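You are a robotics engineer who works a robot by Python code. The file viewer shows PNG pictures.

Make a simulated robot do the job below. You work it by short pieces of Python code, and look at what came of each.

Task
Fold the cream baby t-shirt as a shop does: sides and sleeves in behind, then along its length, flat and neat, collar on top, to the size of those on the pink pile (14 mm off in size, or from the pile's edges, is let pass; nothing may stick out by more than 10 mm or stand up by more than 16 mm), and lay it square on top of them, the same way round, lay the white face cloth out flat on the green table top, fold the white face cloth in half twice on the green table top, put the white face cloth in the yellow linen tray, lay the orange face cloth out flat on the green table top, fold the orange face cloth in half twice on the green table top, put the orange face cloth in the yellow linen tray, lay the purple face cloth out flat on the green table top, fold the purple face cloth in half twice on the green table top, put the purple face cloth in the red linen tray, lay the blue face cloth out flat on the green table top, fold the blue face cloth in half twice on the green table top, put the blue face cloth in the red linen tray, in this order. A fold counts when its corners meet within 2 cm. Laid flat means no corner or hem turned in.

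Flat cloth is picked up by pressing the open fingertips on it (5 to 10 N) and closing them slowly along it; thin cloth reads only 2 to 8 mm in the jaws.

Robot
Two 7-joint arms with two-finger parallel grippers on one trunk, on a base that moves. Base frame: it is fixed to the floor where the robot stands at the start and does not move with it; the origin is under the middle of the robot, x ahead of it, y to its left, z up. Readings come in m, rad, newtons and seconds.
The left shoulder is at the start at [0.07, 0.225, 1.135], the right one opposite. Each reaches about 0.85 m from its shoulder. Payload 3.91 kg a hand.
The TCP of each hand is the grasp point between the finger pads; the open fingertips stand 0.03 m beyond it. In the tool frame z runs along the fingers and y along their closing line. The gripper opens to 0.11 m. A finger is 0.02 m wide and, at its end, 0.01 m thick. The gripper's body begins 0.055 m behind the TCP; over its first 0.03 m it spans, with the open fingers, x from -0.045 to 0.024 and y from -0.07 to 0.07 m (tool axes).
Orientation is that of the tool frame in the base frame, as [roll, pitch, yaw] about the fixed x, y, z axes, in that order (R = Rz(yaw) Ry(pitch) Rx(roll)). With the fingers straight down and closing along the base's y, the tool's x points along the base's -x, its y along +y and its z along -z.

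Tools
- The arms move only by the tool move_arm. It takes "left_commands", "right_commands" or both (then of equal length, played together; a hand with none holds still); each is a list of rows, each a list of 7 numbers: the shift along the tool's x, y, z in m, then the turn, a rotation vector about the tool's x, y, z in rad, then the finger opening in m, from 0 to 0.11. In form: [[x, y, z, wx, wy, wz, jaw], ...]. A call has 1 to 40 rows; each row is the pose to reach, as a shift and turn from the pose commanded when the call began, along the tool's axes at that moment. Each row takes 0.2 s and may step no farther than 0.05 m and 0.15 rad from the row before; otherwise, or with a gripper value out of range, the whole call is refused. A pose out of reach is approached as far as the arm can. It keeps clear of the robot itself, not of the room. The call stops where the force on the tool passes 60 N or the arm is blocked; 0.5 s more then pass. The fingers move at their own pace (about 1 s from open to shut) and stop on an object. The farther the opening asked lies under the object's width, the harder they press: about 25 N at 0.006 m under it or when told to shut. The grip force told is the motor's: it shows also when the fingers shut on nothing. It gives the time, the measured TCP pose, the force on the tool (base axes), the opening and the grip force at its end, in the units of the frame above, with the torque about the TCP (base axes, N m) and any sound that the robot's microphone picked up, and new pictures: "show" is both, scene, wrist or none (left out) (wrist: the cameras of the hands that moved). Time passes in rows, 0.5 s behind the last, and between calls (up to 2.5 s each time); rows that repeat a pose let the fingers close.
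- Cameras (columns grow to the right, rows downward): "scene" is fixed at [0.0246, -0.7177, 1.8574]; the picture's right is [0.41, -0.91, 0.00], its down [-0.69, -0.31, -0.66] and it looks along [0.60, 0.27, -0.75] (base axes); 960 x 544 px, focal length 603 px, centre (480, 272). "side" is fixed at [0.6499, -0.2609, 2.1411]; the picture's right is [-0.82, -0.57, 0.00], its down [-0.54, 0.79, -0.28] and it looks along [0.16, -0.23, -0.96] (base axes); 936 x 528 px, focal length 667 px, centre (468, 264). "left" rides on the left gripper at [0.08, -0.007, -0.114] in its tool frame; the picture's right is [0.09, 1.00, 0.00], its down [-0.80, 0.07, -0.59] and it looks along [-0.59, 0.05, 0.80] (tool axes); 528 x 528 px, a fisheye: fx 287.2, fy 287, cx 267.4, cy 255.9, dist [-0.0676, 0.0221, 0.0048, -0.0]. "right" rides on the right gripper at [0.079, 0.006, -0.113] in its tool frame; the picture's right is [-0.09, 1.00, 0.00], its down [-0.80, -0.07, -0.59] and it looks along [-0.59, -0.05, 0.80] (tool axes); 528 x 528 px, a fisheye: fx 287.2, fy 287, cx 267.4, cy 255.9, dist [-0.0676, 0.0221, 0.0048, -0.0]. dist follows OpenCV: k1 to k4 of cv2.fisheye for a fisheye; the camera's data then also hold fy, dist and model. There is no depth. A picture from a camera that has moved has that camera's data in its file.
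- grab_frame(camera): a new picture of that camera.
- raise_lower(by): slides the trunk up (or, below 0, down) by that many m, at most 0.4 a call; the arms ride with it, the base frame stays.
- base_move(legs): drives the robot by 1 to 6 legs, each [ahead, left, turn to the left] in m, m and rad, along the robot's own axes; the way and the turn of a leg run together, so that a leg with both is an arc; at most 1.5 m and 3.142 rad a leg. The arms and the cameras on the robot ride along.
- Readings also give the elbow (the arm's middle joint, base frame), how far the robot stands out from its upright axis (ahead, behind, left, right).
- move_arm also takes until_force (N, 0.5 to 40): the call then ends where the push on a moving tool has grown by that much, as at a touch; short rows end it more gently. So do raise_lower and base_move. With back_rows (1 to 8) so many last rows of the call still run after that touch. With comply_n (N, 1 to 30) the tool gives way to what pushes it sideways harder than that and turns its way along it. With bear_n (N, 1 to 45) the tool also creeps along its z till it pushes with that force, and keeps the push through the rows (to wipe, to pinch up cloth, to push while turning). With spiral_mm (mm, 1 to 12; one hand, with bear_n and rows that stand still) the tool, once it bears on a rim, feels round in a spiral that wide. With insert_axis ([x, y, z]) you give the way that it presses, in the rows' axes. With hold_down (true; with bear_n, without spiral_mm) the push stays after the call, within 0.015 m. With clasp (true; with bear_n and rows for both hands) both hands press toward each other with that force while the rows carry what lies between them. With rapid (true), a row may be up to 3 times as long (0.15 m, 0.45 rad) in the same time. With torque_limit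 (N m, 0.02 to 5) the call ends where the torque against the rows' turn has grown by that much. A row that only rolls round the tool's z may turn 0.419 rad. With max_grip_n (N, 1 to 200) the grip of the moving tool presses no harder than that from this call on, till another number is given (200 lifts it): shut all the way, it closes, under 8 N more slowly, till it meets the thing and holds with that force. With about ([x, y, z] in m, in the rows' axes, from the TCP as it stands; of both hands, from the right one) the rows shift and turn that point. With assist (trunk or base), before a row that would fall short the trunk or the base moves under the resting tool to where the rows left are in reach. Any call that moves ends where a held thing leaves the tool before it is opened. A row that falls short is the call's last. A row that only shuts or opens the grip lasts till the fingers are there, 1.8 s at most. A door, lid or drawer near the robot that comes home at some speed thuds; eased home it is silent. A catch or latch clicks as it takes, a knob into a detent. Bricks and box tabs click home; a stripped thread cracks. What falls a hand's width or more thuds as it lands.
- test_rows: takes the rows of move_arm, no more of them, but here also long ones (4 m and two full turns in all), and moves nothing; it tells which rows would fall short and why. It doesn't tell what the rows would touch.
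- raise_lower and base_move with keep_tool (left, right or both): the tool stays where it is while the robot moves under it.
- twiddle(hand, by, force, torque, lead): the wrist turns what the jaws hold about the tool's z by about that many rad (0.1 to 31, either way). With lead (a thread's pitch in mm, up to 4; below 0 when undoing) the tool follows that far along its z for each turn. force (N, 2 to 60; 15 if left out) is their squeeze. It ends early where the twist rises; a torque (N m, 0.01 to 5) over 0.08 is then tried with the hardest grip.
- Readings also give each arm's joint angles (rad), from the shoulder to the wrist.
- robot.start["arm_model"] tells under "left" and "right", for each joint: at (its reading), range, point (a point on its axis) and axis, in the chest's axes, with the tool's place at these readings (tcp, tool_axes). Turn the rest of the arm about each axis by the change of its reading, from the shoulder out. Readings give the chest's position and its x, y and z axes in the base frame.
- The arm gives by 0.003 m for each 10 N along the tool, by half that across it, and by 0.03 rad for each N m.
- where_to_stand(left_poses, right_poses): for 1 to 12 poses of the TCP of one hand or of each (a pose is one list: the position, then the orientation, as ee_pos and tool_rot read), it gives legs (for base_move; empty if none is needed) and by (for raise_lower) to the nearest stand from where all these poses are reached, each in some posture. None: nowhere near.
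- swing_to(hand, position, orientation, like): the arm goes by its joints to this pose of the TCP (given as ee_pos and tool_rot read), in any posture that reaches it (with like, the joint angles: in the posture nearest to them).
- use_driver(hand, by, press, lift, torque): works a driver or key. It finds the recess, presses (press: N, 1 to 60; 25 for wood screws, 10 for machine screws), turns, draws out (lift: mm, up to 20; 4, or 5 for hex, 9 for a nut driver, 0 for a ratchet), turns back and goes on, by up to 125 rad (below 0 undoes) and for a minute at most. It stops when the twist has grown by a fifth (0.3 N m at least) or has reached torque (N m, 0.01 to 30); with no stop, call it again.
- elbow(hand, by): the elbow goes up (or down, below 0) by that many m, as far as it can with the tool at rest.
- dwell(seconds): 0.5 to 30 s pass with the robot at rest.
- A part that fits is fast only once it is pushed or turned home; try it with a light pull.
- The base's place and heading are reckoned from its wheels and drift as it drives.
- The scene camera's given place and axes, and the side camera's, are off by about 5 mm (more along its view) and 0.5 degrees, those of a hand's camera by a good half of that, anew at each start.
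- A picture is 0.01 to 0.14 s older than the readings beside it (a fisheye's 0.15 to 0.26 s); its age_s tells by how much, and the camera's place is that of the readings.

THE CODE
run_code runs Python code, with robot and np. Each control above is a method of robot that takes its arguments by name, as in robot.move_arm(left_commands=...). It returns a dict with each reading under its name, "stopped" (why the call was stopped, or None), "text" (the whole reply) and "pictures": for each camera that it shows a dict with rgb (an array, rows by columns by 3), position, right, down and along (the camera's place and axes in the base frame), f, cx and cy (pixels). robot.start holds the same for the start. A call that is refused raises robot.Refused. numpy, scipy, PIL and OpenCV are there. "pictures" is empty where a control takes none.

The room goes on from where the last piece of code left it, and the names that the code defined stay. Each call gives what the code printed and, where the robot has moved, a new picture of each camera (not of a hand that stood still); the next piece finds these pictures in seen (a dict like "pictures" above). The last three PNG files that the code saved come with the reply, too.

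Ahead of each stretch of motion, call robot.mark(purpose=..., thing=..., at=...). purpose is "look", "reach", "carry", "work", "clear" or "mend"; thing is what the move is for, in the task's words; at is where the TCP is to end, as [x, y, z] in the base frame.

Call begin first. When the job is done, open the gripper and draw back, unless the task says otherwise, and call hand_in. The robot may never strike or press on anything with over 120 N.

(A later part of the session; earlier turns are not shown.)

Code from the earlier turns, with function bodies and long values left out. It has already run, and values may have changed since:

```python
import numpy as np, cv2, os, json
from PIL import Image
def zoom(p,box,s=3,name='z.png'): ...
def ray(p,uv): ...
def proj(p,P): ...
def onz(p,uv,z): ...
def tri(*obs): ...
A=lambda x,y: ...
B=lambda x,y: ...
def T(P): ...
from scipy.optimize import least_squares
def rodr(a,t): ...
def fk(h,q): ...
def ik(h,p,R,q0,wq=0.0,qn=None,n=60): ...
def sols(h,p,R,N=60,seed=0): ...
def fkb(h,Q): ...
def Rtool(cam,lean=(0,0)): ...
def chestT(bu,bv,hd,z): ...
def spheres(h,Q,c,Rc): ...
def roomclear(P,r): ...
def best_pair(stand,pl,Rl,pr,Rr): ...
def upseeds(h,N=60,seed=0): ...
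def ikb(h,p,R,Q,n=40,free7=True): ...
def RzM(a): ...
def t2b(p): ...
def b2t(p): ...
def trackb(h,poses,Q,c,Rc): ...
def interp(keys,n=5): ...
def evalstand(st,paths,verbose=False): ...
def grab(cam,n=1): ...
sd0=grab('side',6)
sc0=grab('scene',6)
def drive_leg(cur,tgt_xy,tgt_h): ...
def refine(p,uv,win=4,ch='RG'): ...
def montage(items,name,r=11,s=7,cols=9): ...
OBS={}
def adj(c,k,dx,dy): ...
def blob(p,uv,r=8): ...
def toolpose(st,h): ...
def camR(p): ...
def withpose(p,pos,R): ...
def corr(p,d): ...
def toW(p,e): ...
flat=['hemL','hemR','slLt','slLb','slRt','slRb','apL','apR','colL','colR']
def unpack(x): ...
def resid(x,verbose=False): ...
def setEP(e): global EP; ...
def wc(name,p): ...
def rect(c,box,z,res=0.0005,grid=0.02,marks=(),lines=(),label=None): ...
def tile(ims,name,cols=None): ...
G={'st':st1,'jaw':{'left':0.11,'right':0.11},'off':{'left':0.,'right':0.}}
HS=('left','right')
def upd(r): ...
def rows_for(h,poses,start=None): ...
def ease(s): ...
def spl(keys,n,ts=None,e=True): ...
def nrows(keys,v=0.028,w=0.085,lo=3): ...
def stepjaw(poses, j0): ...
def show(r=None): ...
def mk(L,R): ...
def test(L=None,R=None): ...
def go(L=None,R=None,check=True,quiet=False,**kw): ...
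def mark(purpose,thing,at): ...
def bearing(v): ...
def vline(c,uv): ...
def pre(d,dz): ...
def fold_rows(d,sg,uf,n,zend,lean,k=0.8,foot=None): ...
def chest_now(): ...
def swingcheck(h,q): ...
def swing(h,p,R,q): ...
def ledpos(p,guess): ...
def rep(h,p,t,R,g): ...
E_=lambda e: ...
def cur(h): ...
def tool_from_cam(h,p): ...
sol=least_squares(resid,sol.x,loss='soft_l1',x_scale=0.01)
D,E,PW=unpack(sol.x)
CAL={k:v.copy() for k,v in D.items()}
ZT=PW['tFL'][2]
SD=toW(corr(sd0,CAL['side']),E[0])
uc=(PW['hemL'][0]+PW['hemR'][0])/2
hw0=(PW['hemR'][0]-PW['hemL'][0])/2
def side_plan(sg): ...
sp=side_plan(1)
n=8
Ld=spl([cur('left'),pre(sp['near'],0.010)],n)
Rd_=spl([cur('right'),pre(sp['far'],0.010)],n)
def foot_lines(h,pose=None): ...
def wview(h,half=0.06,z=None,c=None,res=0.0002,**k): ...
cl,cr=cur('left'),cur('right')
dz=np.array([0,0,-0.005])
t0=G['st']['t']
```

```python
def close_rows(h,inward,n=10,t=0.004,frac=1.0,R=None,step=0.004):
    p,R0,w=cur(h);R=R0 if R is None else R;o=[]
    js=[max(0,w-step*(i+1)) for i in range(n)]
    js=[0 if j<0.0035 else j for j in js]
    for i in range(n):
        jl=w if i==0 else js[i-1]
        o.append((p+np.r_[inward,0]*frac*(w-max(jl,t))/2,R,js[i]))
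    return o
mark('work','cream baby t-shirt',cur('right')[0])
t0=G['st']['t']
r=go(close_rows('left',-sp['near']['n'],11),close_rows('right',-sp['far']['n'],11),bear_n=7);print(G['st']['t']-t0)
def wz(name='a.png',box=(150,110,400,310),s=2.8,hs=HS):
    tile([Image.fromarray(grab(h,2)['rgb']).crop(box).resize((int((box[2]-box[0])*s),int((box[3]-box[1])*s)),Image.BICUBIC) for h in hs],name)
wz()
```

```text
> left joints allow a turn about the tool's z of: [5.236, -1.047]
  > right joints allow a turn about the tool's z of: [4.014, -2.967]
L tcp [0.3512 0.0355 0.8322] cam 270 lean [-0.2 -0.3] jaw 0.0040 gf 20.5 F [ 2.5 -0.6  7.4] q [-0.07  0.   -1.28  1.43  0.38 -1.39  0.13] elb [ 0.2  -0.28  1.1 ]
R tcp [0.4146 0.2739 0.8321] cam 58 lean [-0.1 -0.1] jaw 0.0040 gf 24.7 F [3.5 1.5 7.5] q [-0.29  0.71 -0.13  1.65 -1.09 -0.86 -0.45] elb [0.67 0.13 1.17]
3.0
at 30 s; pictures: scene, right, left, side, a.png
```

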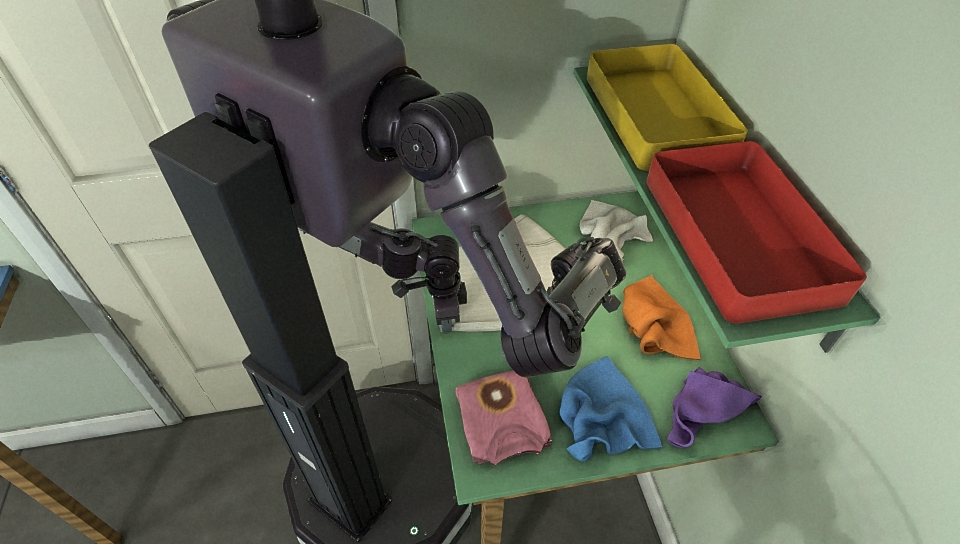

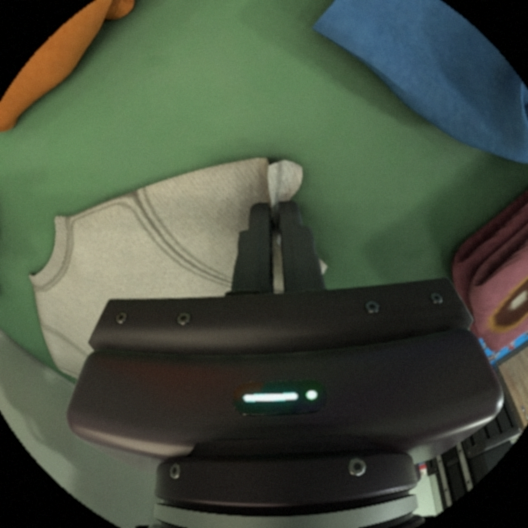

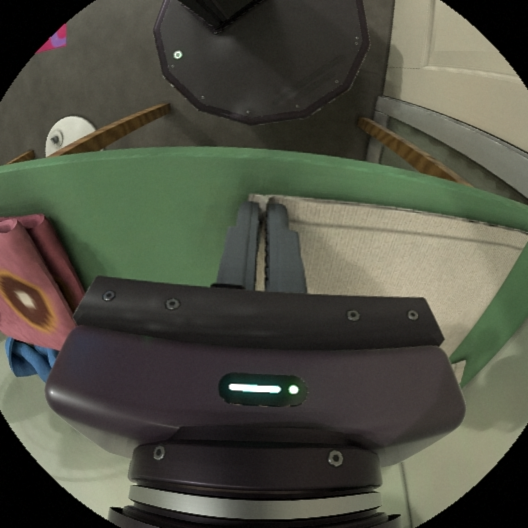

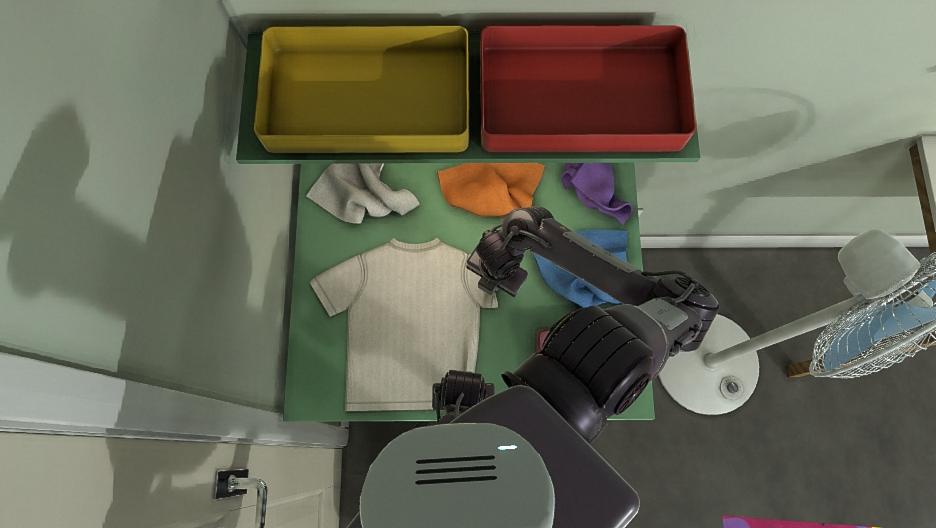

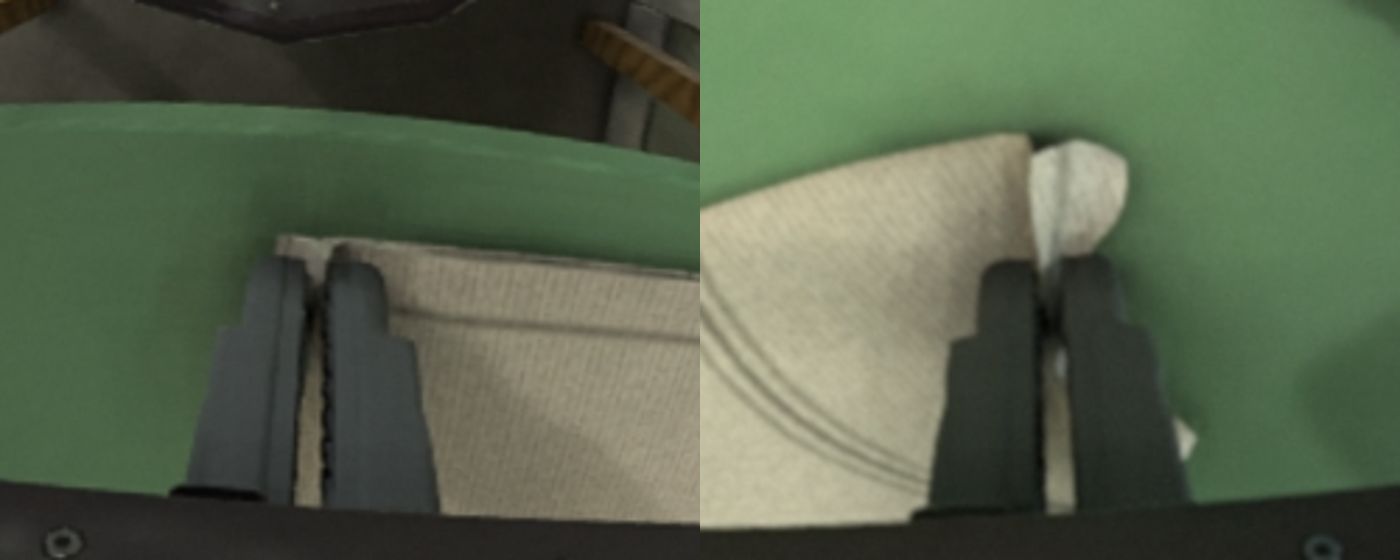

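```python
def sview(box=(0.0,-0.01,0.5,0.42),z=None,res=0.0005,grid=0.02,cam='side',**k):
    return rect(wc(cam,grab(cam,3)),box,z or ZT+0.003,res,grid,**k)
sview(marks=[PW[k] for k in flat],lines=foot_lines('left')+foot_lines('right')).save('a.png')
tile([wview('left',marks=[PW['hemR']]),wview('right',marks=[PW['slRt'],PW['slRb']])],'b.png')
s2=wc('side',grab('side',3))
for k in('hemL','slLt','slLb','colL','colR'):
    x,y=np.round(OBS['sd',k]).astype(int);tp=sd0['rgb'][y-7:y+8,x-7:x+8,0].astype(np.float32);im=s2['rgb'][y-15:y+16,x-15:x+16,0].astype(np.float32)
    m=cv2.matchTemplate(cv2.resize(im,None,fx=4,fy=4,interpolation=cv2.INTER_CUBIC),cv2.resize(tp,None,fx=4,fy=4,interpolation=cv2.INTER_CUBIC),cv2.TM_CCOEFF_NORMED);d=np.array(cv2.minMaxLoc(m)[3])/4-8
    print(k,onz(SD,OBS['sd',k]+d,ZT+.003)-onz(SD,OBS['sd',k],ZT+.003))
```

```text
hemL [ 0.006  -0.0029  0.    ]
slLt [ 0.0043 -0.0032  0.    ]
slLb [ 0.0042 -0.0031  0.    ]
colL [ 0.0032 -0.0022 -0.    ]
colR [ 0.0032 -0.0022  0.    ]
at 30 s; pictures: a.png, b.png
```

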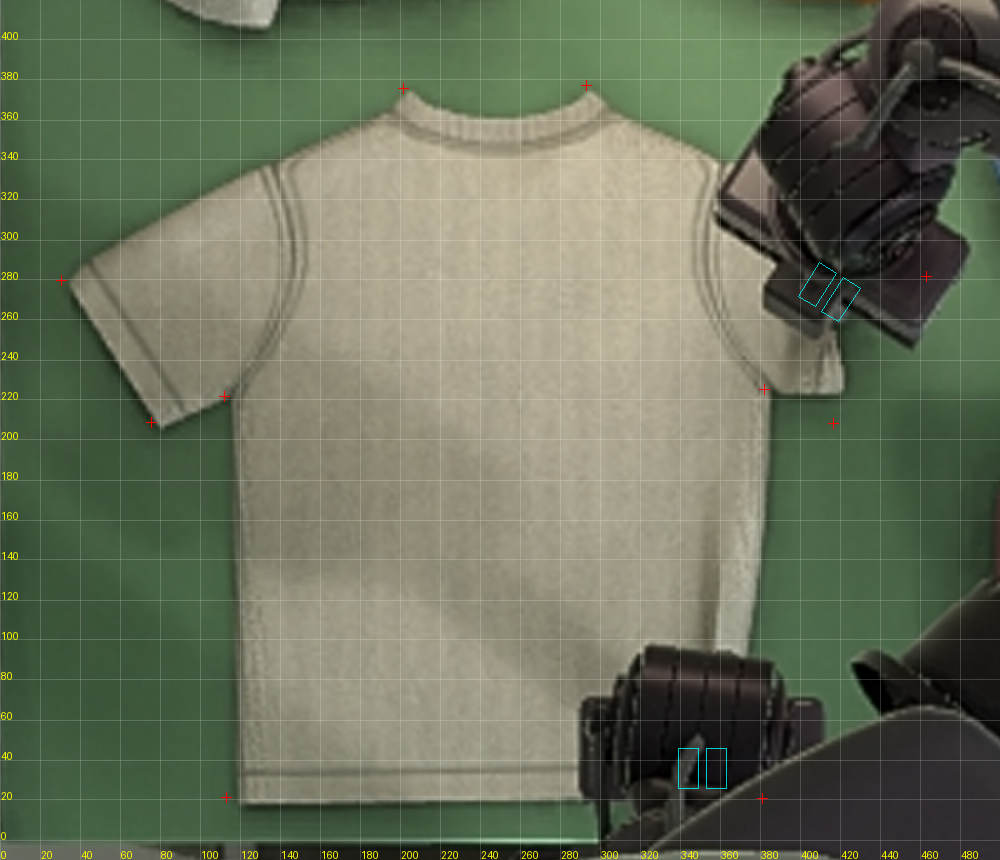

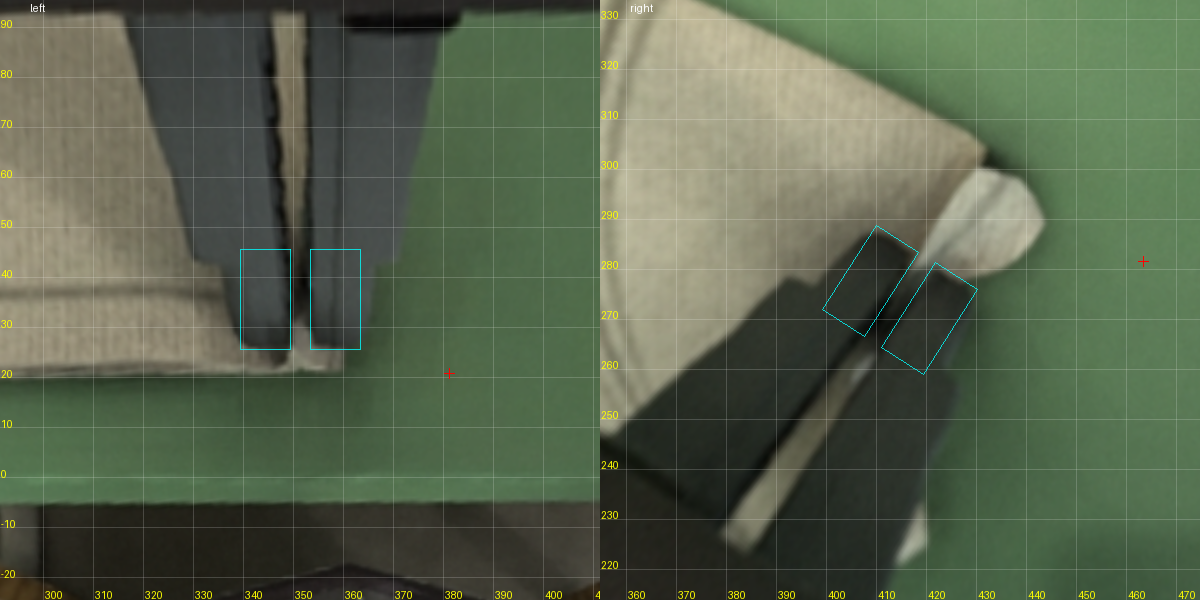

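```python
HW=0.076
def footof(h,d):
    p,R,_=cur(h);return p[:2]-d['n']*G['st'][h+'_opening']/2
Lf=fold_rows(sp['near'],1,0.2532+HW,18,0.011,15,k=1.0,foot=footof('left',sp['near']))
Rf=fold_rows(sp['far'],1,0.2512+HW,18,0.011,15,foot=footof('right',sp['far']))
print(Lf[-1][0],Rf[-1][0])
mark('work','cream baby t-shirt',Rf[-1][0])
r=go(Lf,Rf)
sview(marks=[PW[k] for k in flat],lines=foot_lines('left')+foot_lines('right')).save('a.png');wz('b.png',(100,80,450,310),2)
```

```text
[0.3044 0.0355 0.8421] [0.2362 0.2765 0.8421]
  > left joints allow a turn about the tool's z of: [5.585, -0.524]
  > right joints allow a turn about the tool's z of: [3.84, -2.793]
L tcp [0.302  0.0352 0.8404] cam 270 lean [-14.8   0.4] jaw 0.0040 gf 19.8 F [-0.9 -0.6 -1.3] q [-0.32 -0.08 -0.75  1.57  0.11 -1.4  -0.17] elb [ 0.26 -0.32  1.11]
R tcp [0.2358 0.2767 0.8417] cam 121 lean [-14.5  -0.1] jaw 0.0036 gf 25.0 F [0.3 4.1 2.3] q [ 0.97  0.46 -1.62  1.11 -1.3  -0.38 -0.69] elb [0.42 0.28 1.24]
at 34 s; pictures: scene, right, left, side, a.png, b.png
```

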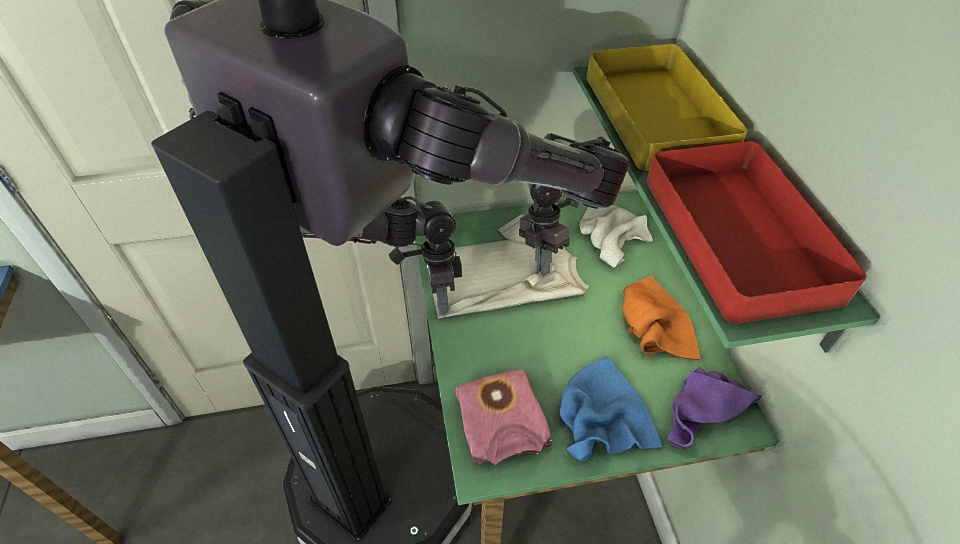

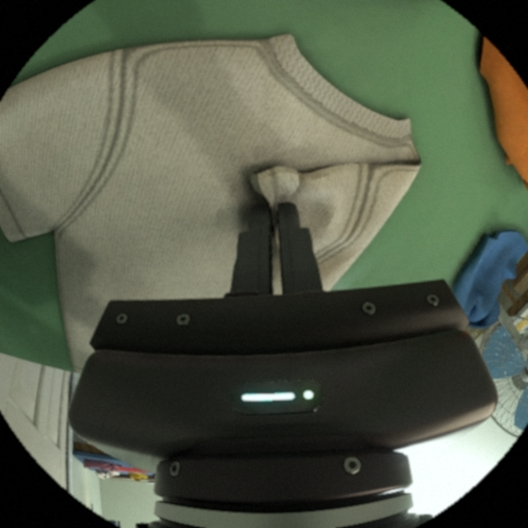

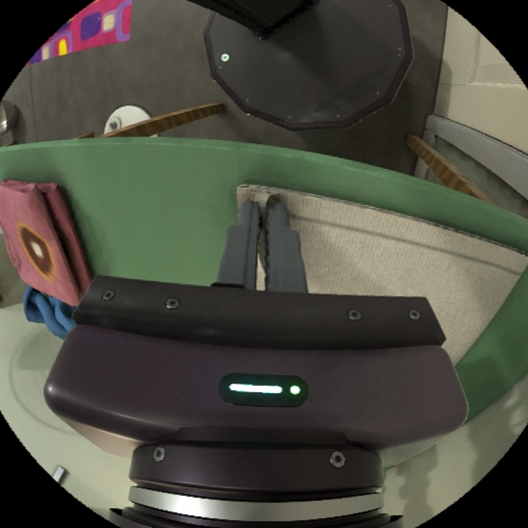

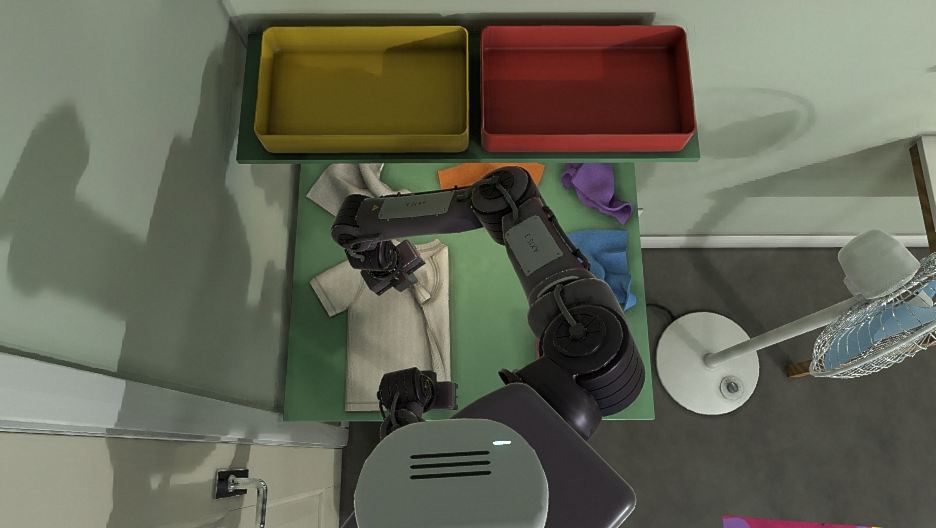

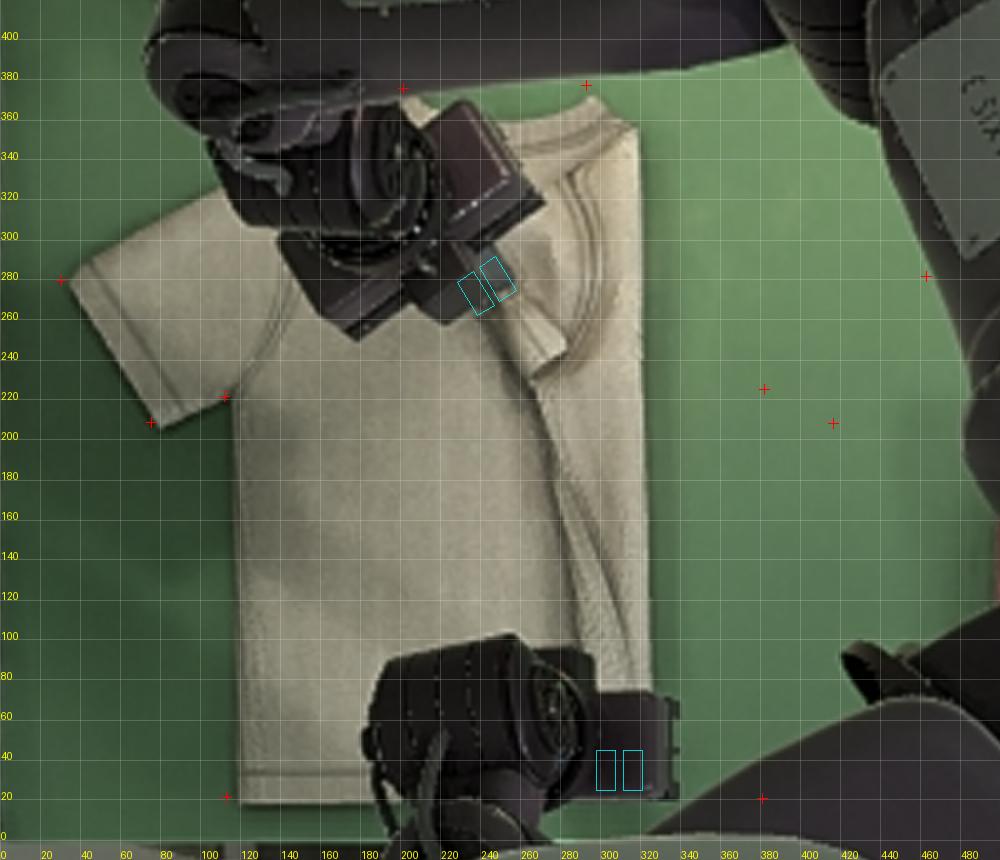

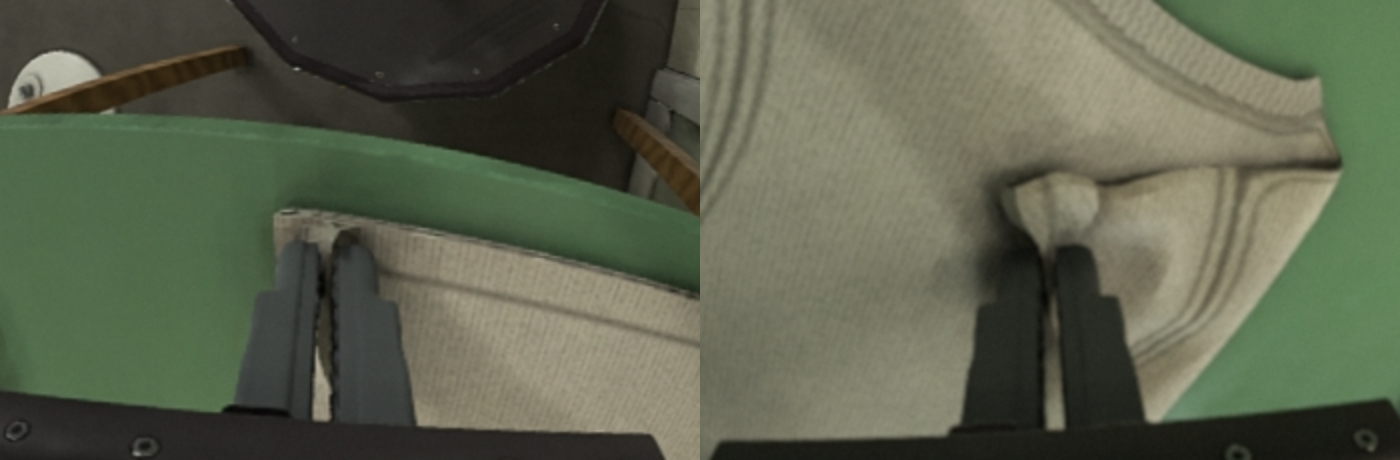

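```python
def tippose(tip,R,j,s):
    # pose that puts the pad-face tip of finger s (+1/-1 along tool y) at tip
    return (np.array(tip,float)-R@np.array([0,s*j/2,0.03]),R,j)
def release_rows(h,trav,zs,dist,n=9,jo=0.04,lean=8,up=0.02):
    p,R,_=cur(h);j0=G['st'][h+'_opening'];trav=np.array(trav,float)/np.linalg.norm(trav)
    s=-np.sign(R[:2,1]@trav);tip=p+R@np.array([0,s*j0/2,0.03]);cam=bearing(R[:,0]);R1=Rtool(cam,-trav*lean)
    t3=np.r_[trav,0];a=np.r_[tip[:2],zs]
    ks=[(tip,R,j0),(a+t3*0.003,Rtool(cam),0.016),(a+t3*dist*0.35,R1,jo),(a+t3*dist,R1,jo),(a+t3*(dist+0.008)+[0,0,up],R1,jo)]
    return [tippose(t,RR,j,s) for t,RR,j in spl(ks,n,ts=[0,0.28,0.5,0.82,1],e=False)]
Lr=release_rows('left',(-1,0),0.808,0.042,11);Rr=release_rows('right',(-0.85,-0.53),0.808,0.045,11)
sl=side_plan(-1);print(sl)
hl=(np.array([0.20,0.035,0.90]),Rtool(270,(0,-5)),0.028);hr=(np.array([0.16,0.245,0.90]),Rtool(122,(5,-8)),0.032)
Lr+=spl([Lr[-1],hl],5);Rr+=spl([Rr[-1],hr],5)
print(test(Lr,Rr))
for a,b in zip(Lr,Rr):print(np.round(a[0],4),round(a[2],3),np.round(b[0],4))
mark('clear','cream baby t-shirt',hr[0])
r=go(Lr,Rr)
sview(marks=[PW[k] for k in flat]).save('a.png')
```

```text
{'far': {'out': array([0.0537, 0.2566]), 'n': array([-0.8452, -0.5345]), 'w': 0.032, 'cam': np.float64(122.31031262985987)}, 'near': {'out': array([0.1203, 0.035 ]), 'n': array([-1.,  0.]), 'w': 0.028, 'cam': 270}}
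every row is in reach
[0.3034 0.0351 0.8391] 0.006 [0.2374 0.276  0.8399]
[0.3028 0.035  0.8381] 0.01 [0.2371 0.2744 0.8384]
[0.3008 0.035  0.838 ] 0.016 [0.2356 0.2722 0.838 ]
[0.2948 0.035  0.8388] 0.026 [0.2302 0.2684 0.8388]
[0.2851 0.035  0.8402] 0.038 [0.2215 0.2633 0.8402]
[0.278  0.035  0.8405] 0.04 [0.215  0.2594 0.8405]
[0.2697 0.035  0.8405] 0.04 [0.2074 0.2546 0.8405]
[0.261  0.035  0.8405] 0.04 [0.1995 0.2497 0.8405]
[0.2541 0.035  0.8405] 0.04 [0.1933 0.2459 0.8405]
[0.2494 0.035  0.847 ] 0.04 [0.1893 0.2434 0.847 ]
[0.246  0.035  0.8605] 0.04 [0.1865 0.2416 0.8605]
[0.2401 0.035  0.8655] 0.038 [0.1831 0.242  0.8655]
[0.2293 0.035  0.8749] 0.036 [0.1768 0.2428 0.8749]
[0.2167 0.035  0.8856] 0.032 [0.1696 0.2438 0.8856]
[0.2059 0.035  0.8949] 0.03 [0.1634 0.2446 0.8949]
[0.2   0.035 0.9  ] 0.028 [0.16  0.245 0.9  ]
  > left joints allow a turn about the tool's z of: [5.76, -4.363]
  > right joints allow a turn about the tool's z of: [6.283, -2.967]
L tcp [0.1997 0.0345 0.8997] cam 270 lean [-0.2 -5.1] jaw 0.0281 gf 0.0 F [-1.5 -0.6 -2.5] q [-0.17  0.2  -0.9   1.85  0.29 -1.49 -0.15] elb [ 0.17 -0.34  1.1 ]
R tcp [0.1589 0.2452 0.8997] cam 122 lean [ 4.9 -7.9] jaw 0.0317 gf 0.1 F [ 2.1  4.1 -2.3] q [ 0.98  0.57 -1.54  1.5  -1.12 -0.61 -0.56] elb [0.45 0.29 1.25]
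at 38 s; pictures: scene, right, left, side, a.png
```

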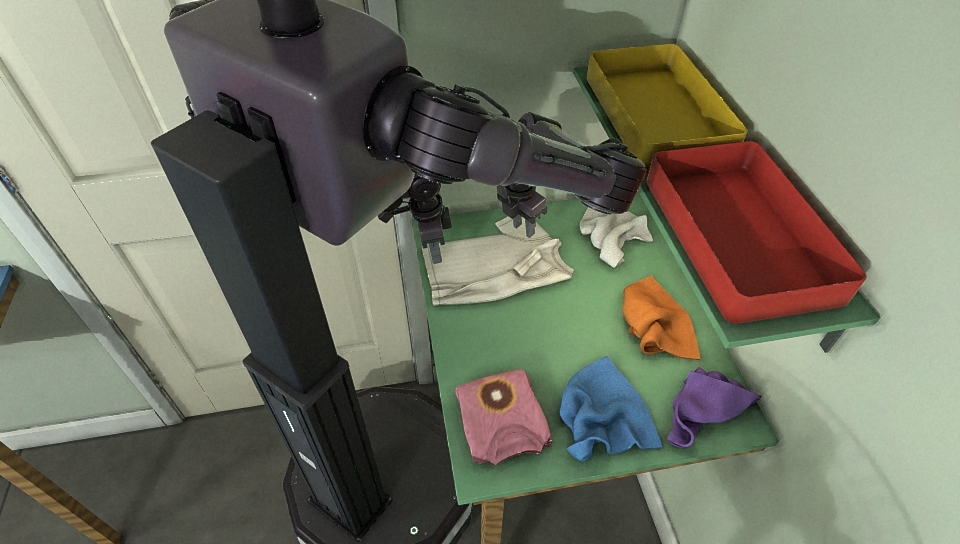

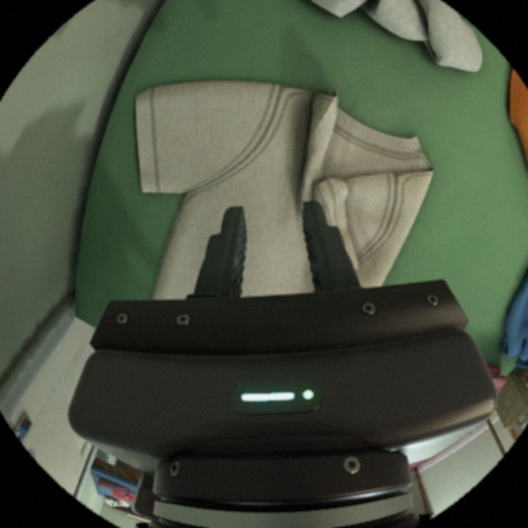

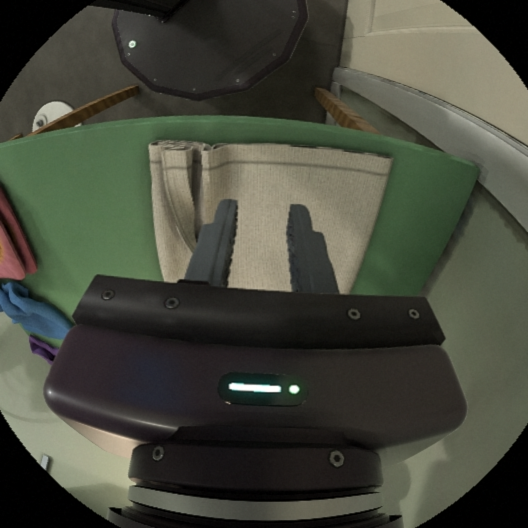

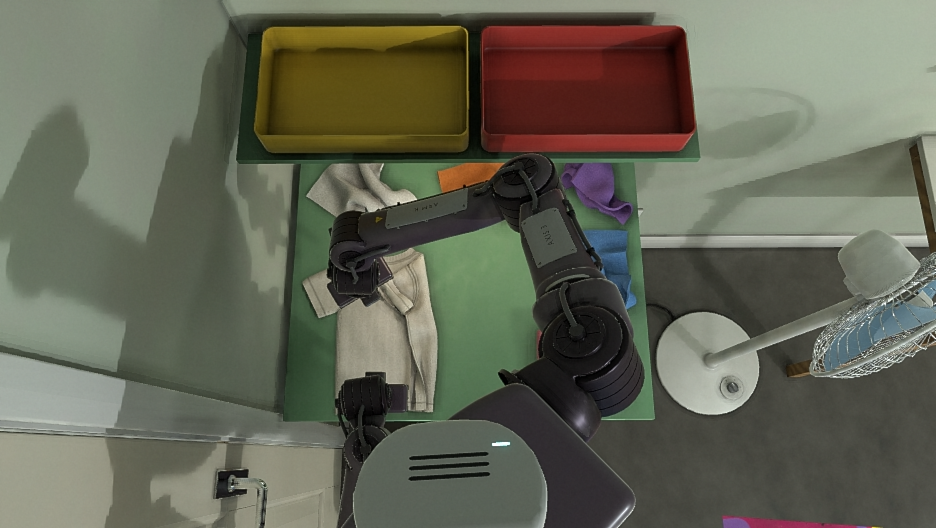

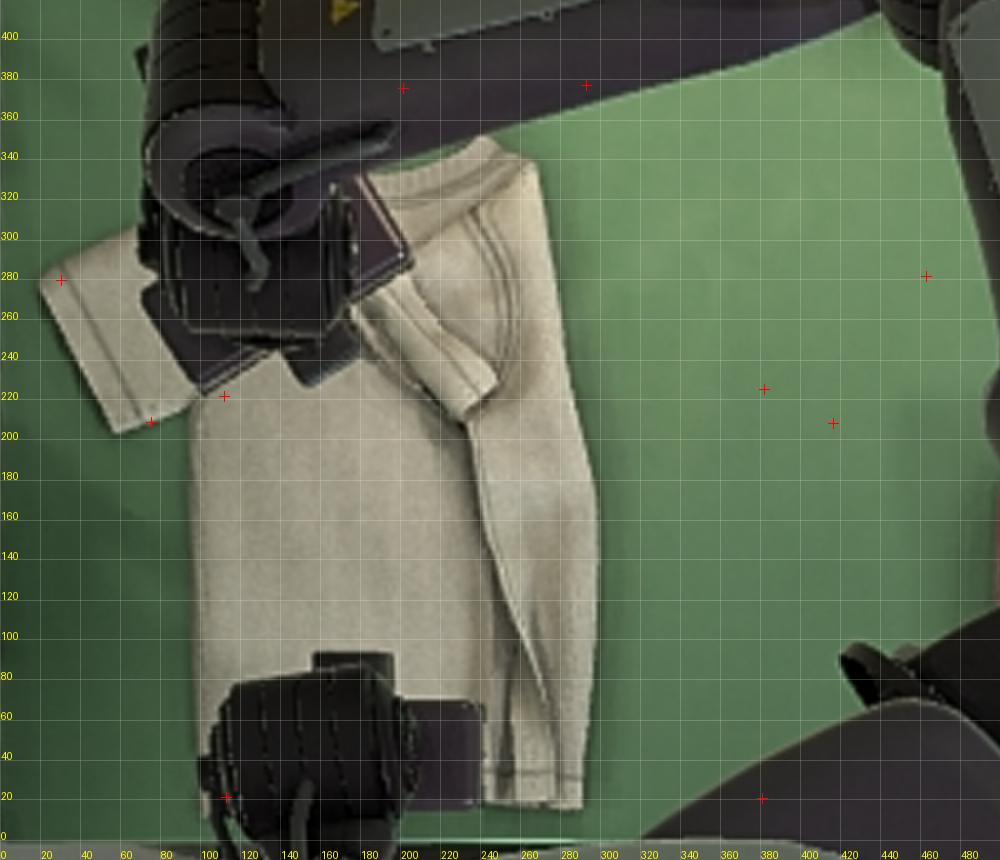

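```python
rect(wc('right',grab('right',4)),(0.0,0.17,0.32,0.39),ZT+0.005,0.00025,0.02).save('a.png')
rect(wc('left',grab('left',4)),(0.07,-0.01,0.33,0.17),ZT+0.005,0.0002,0.02).save('b.png')
rect(wc('scene',grab('scene',4)),(0.0,0.0,0.36,0.39),ZT+0.005,0.0004,0.02).save('c.png')
```

```text
at 38 s; pictures: a.png, b.png, c.png
```

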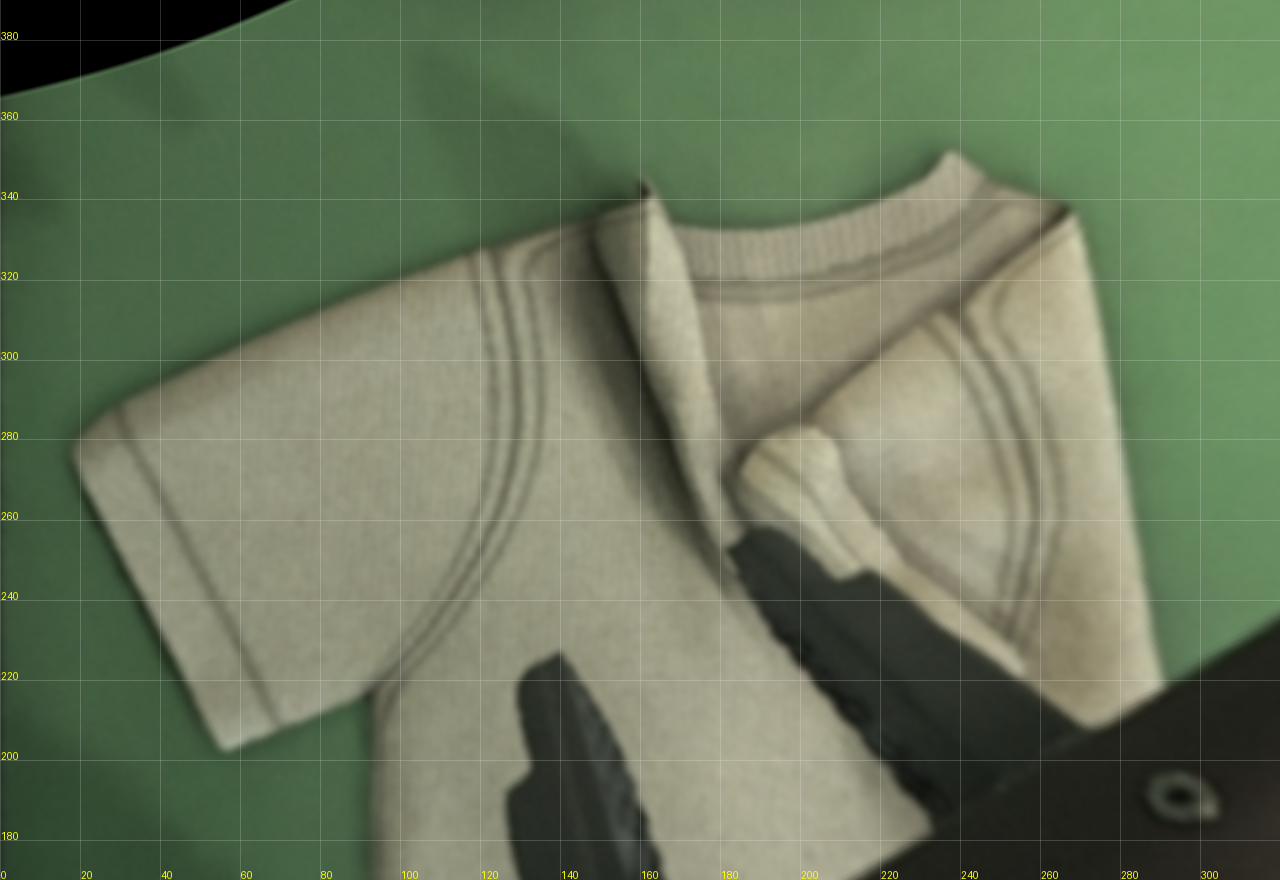

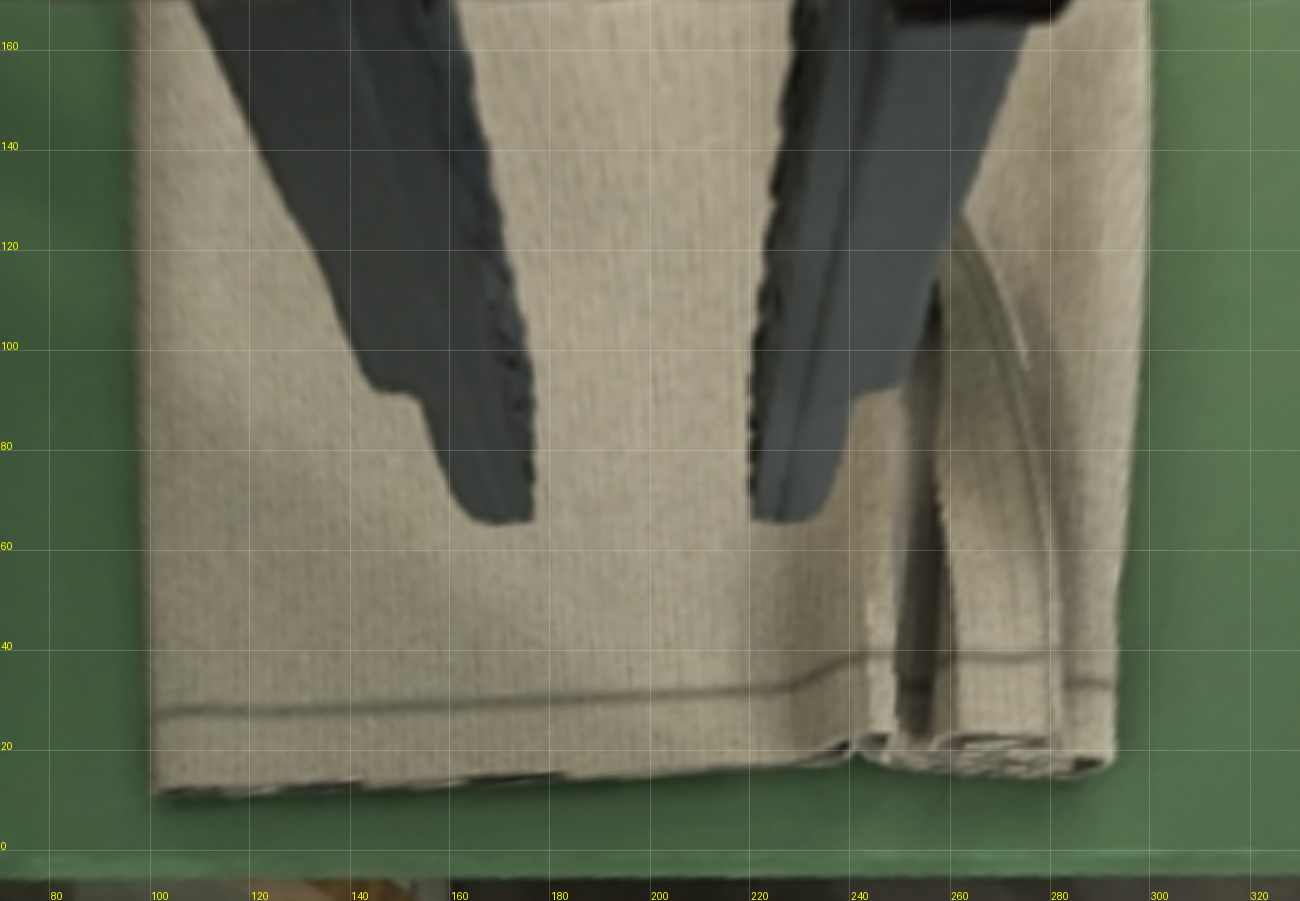

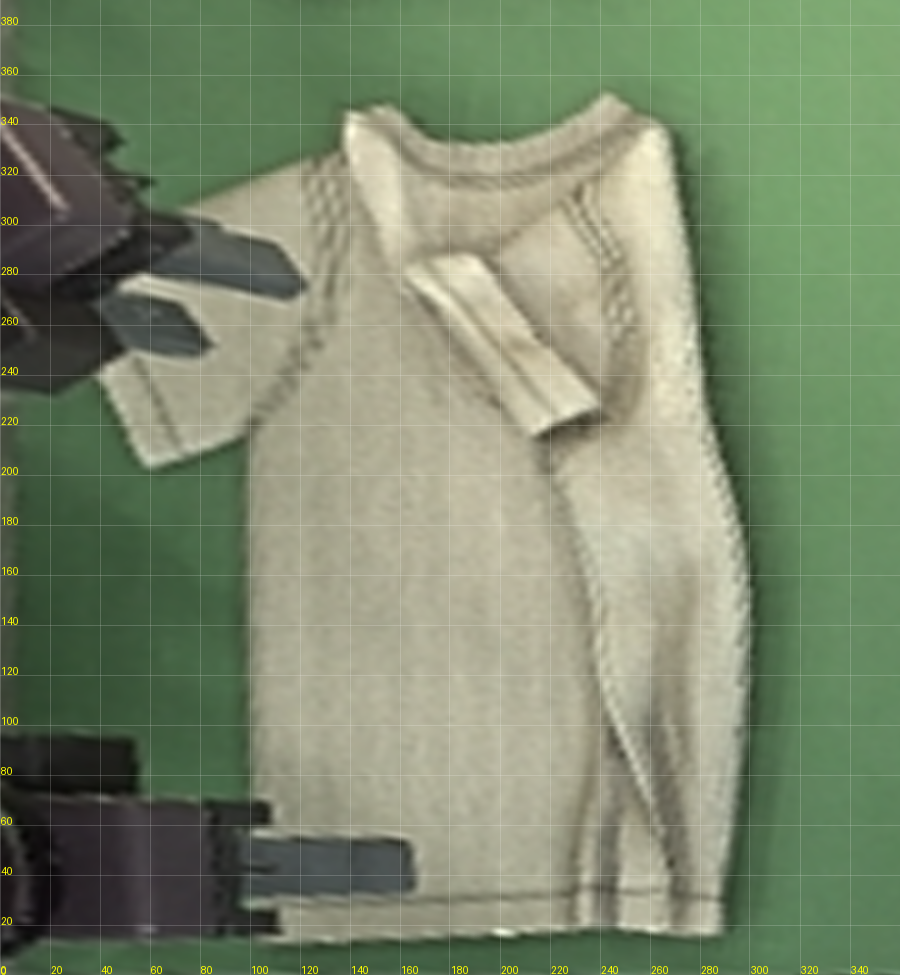

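```python
def spreadpose(lead,dirv,j,dh,ztip,cam):
    # lead: pad tip (u,v) of the higher finger; the other finger lies j along dirv and dh lower
    dirv=np.array(dirv,float)/np.linalg.norm(dirv);a=np.degrees(np.arctan2(dh,j+0.0085))
    R=Rtool(cam,dirv*a);s=-np.sign(R[:2,1]@dirv)
    return tippose(np.r_[lead,ztip+dh],R,j,s)
dv=lambda a:np.array([np.cos(np.radians(a)),np.sin(np.radians(a))])
pl=spreadpose((0.2762,0.031),(1,0),0.005,0.0035,ZT+0.0095,270);pr=spreadpose((0.2195,0.2496),dv(42),0.015,0.0035,ZT+0.0095,132)
up=lambda P,d:(P[0]+np.array([0,0,d]),P[1],P[2])
La=spl([cur('left'),up(pl,0.025),up(pl,0.004)],8);Ra=spl([cur('right'),up(pr,0.025),up(pr,0.004)],8)
mark('mend','cream baby t-shirt',pr[0])
r=go(La,Ra)
tile([wview('left',z=ZT+0.009),wview('right',z=ZT+0.009)],'a.png')
```

```text
> left joints allow a turn about the tool's z of: [5.061, -2.269]
  > right joints allow a turn about the tool's z of: [6.283, -2.443]
L tcp [0.2857 0.031  0.8445] cam 270 lean [14.9 -0.1] jaw 0.0000 gf 4.5 F [-1.5 -1.6 -1.6] q [ 0.19  0.1  -1.55  1.49  0.44 -1.57  0.32] elb [ 0.13 -0.25  1.1 ]
R tcp [0.2292 0.2576 0.845 ] cam 132 lean [6.3 5.5] jaw 0.0146 gf 0.1 F [ 0.2  2.8 -0.4] q [ 0.88  0.76 -1.57  1.45 -0.91 -0.31 -0.98] elb [0.51 0.29 1.25]
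at 40 s; pictures: scene, right, left, side, a.png
```

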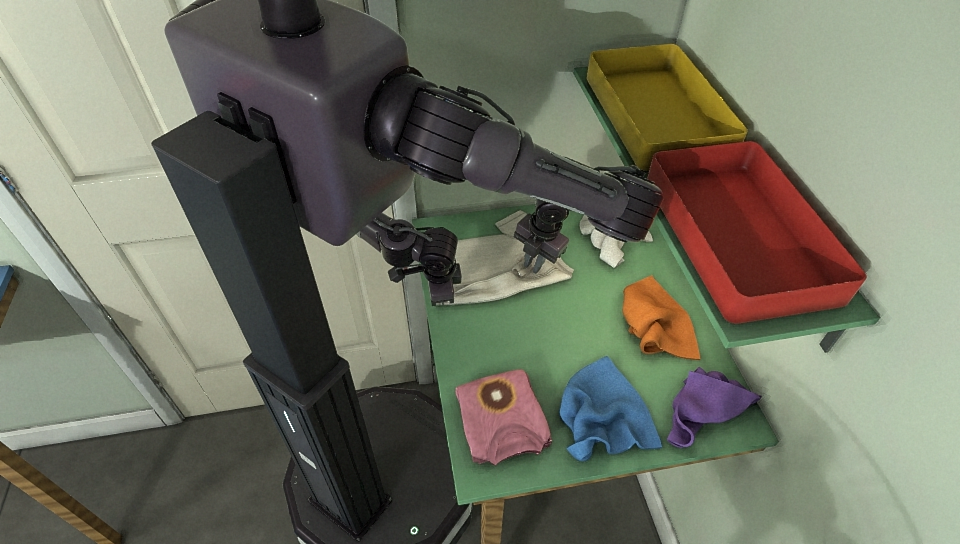

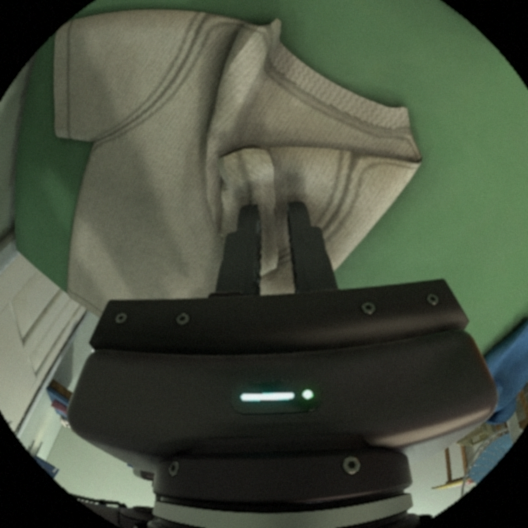

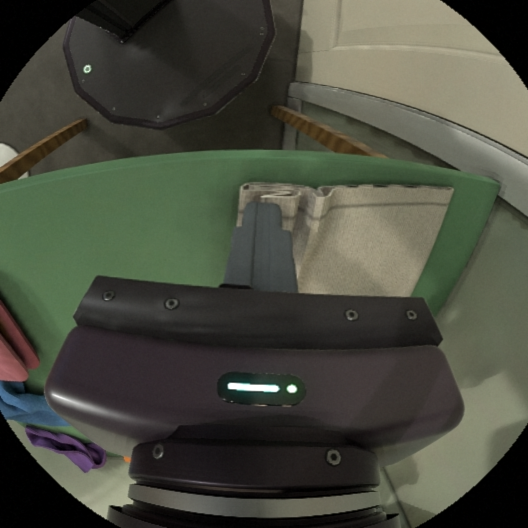

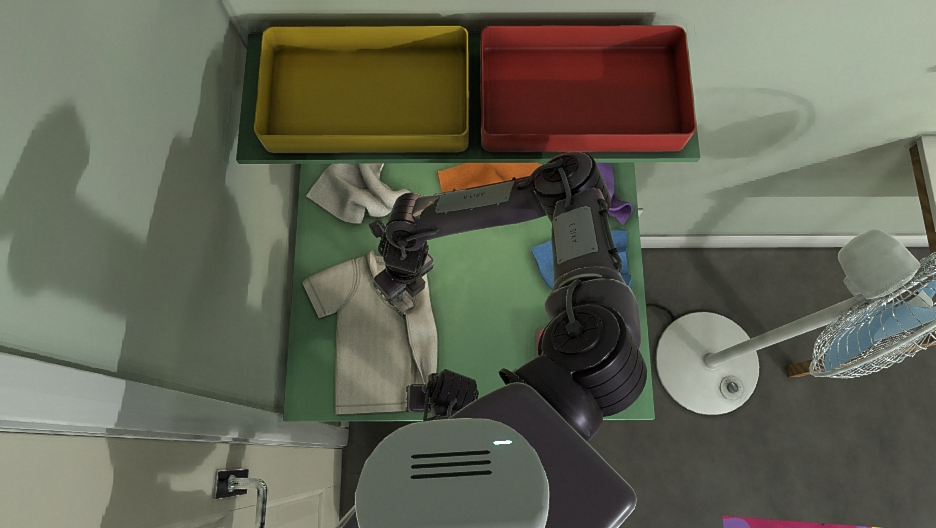

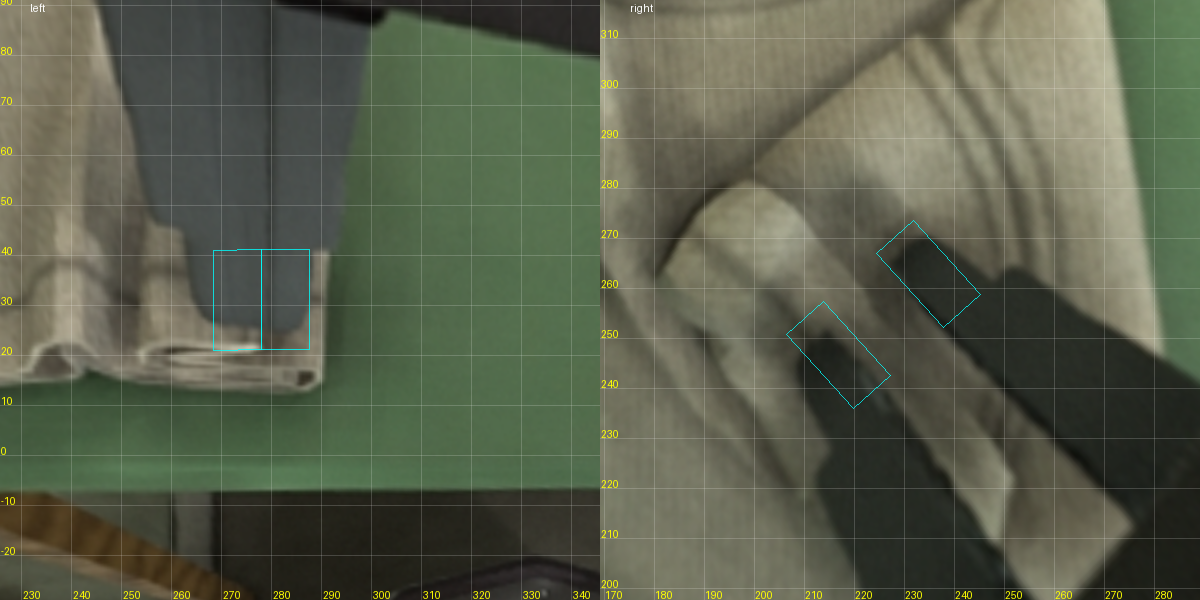

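```python
pl=spreadpose((0.2745,0.029),(1,0),0.007,0.0035,ZT+0.009,270);pr=spreadpose((0.2195,0.2496),dv(42),0.015,0.0035,ZT+0.009,132)
mark('mend','cream baby t-shirt',pr[0])
r=go([pl]*4,[pr]*4,bear_n=5)
def tips(h):
    p,R,_=cur(h);p=p-R[:,2]*G['off'][h];j=G['st'][h+'_opening']
    return np.array([p+R@np.array([0,y,0.03]) for y in(-j/2-.0085,-j/2,j/2,j/2+.0085)])
print(tips('left'));print(tips('right'));wz()
```

```text
> left joints allow a turn about the tool's z of: [5.411, -2.094]
  > right joints allow a turn about the tool's z of: [6.283, -2.443]
L tcp [0.2834 0.029  0.8342] cam 270 lean [12.4 -0.2] jaw 0.0042 gf 0.7 F [ 0.6 -3.1  5.3] q [ 0.14  0.12 -1.48  1.48  0.41 -1.51  0.27] elb [ 0.14 -0.26  1.1 ]
R tcp [0.228  0.2572 0.8363] cam 132 lean [6.3 5.5] jaw 0.0146 gf 0.1 F [-0.1  5.4  3.5] q [ 0.87  0.74 -1.58  1.42 -0.89 -0.3  -1.  ] elb [0.5  0.29 1.25]
[[0.2873 0.029  0.8026]
 [0.279  0.029  0.8044]
 [0.2749 0.0291 0.8054]
 [0.2666 0.0291 0.8072]]
[[0.2131 0.2438 0.8089]
 [0.2194 0.2495 0.8077]
 [0.2301 0.2591 0.8056]
 [0.2363 0.2648 0.8043]]
at 42 s; pictures: scene, right, left, side, a.png
```

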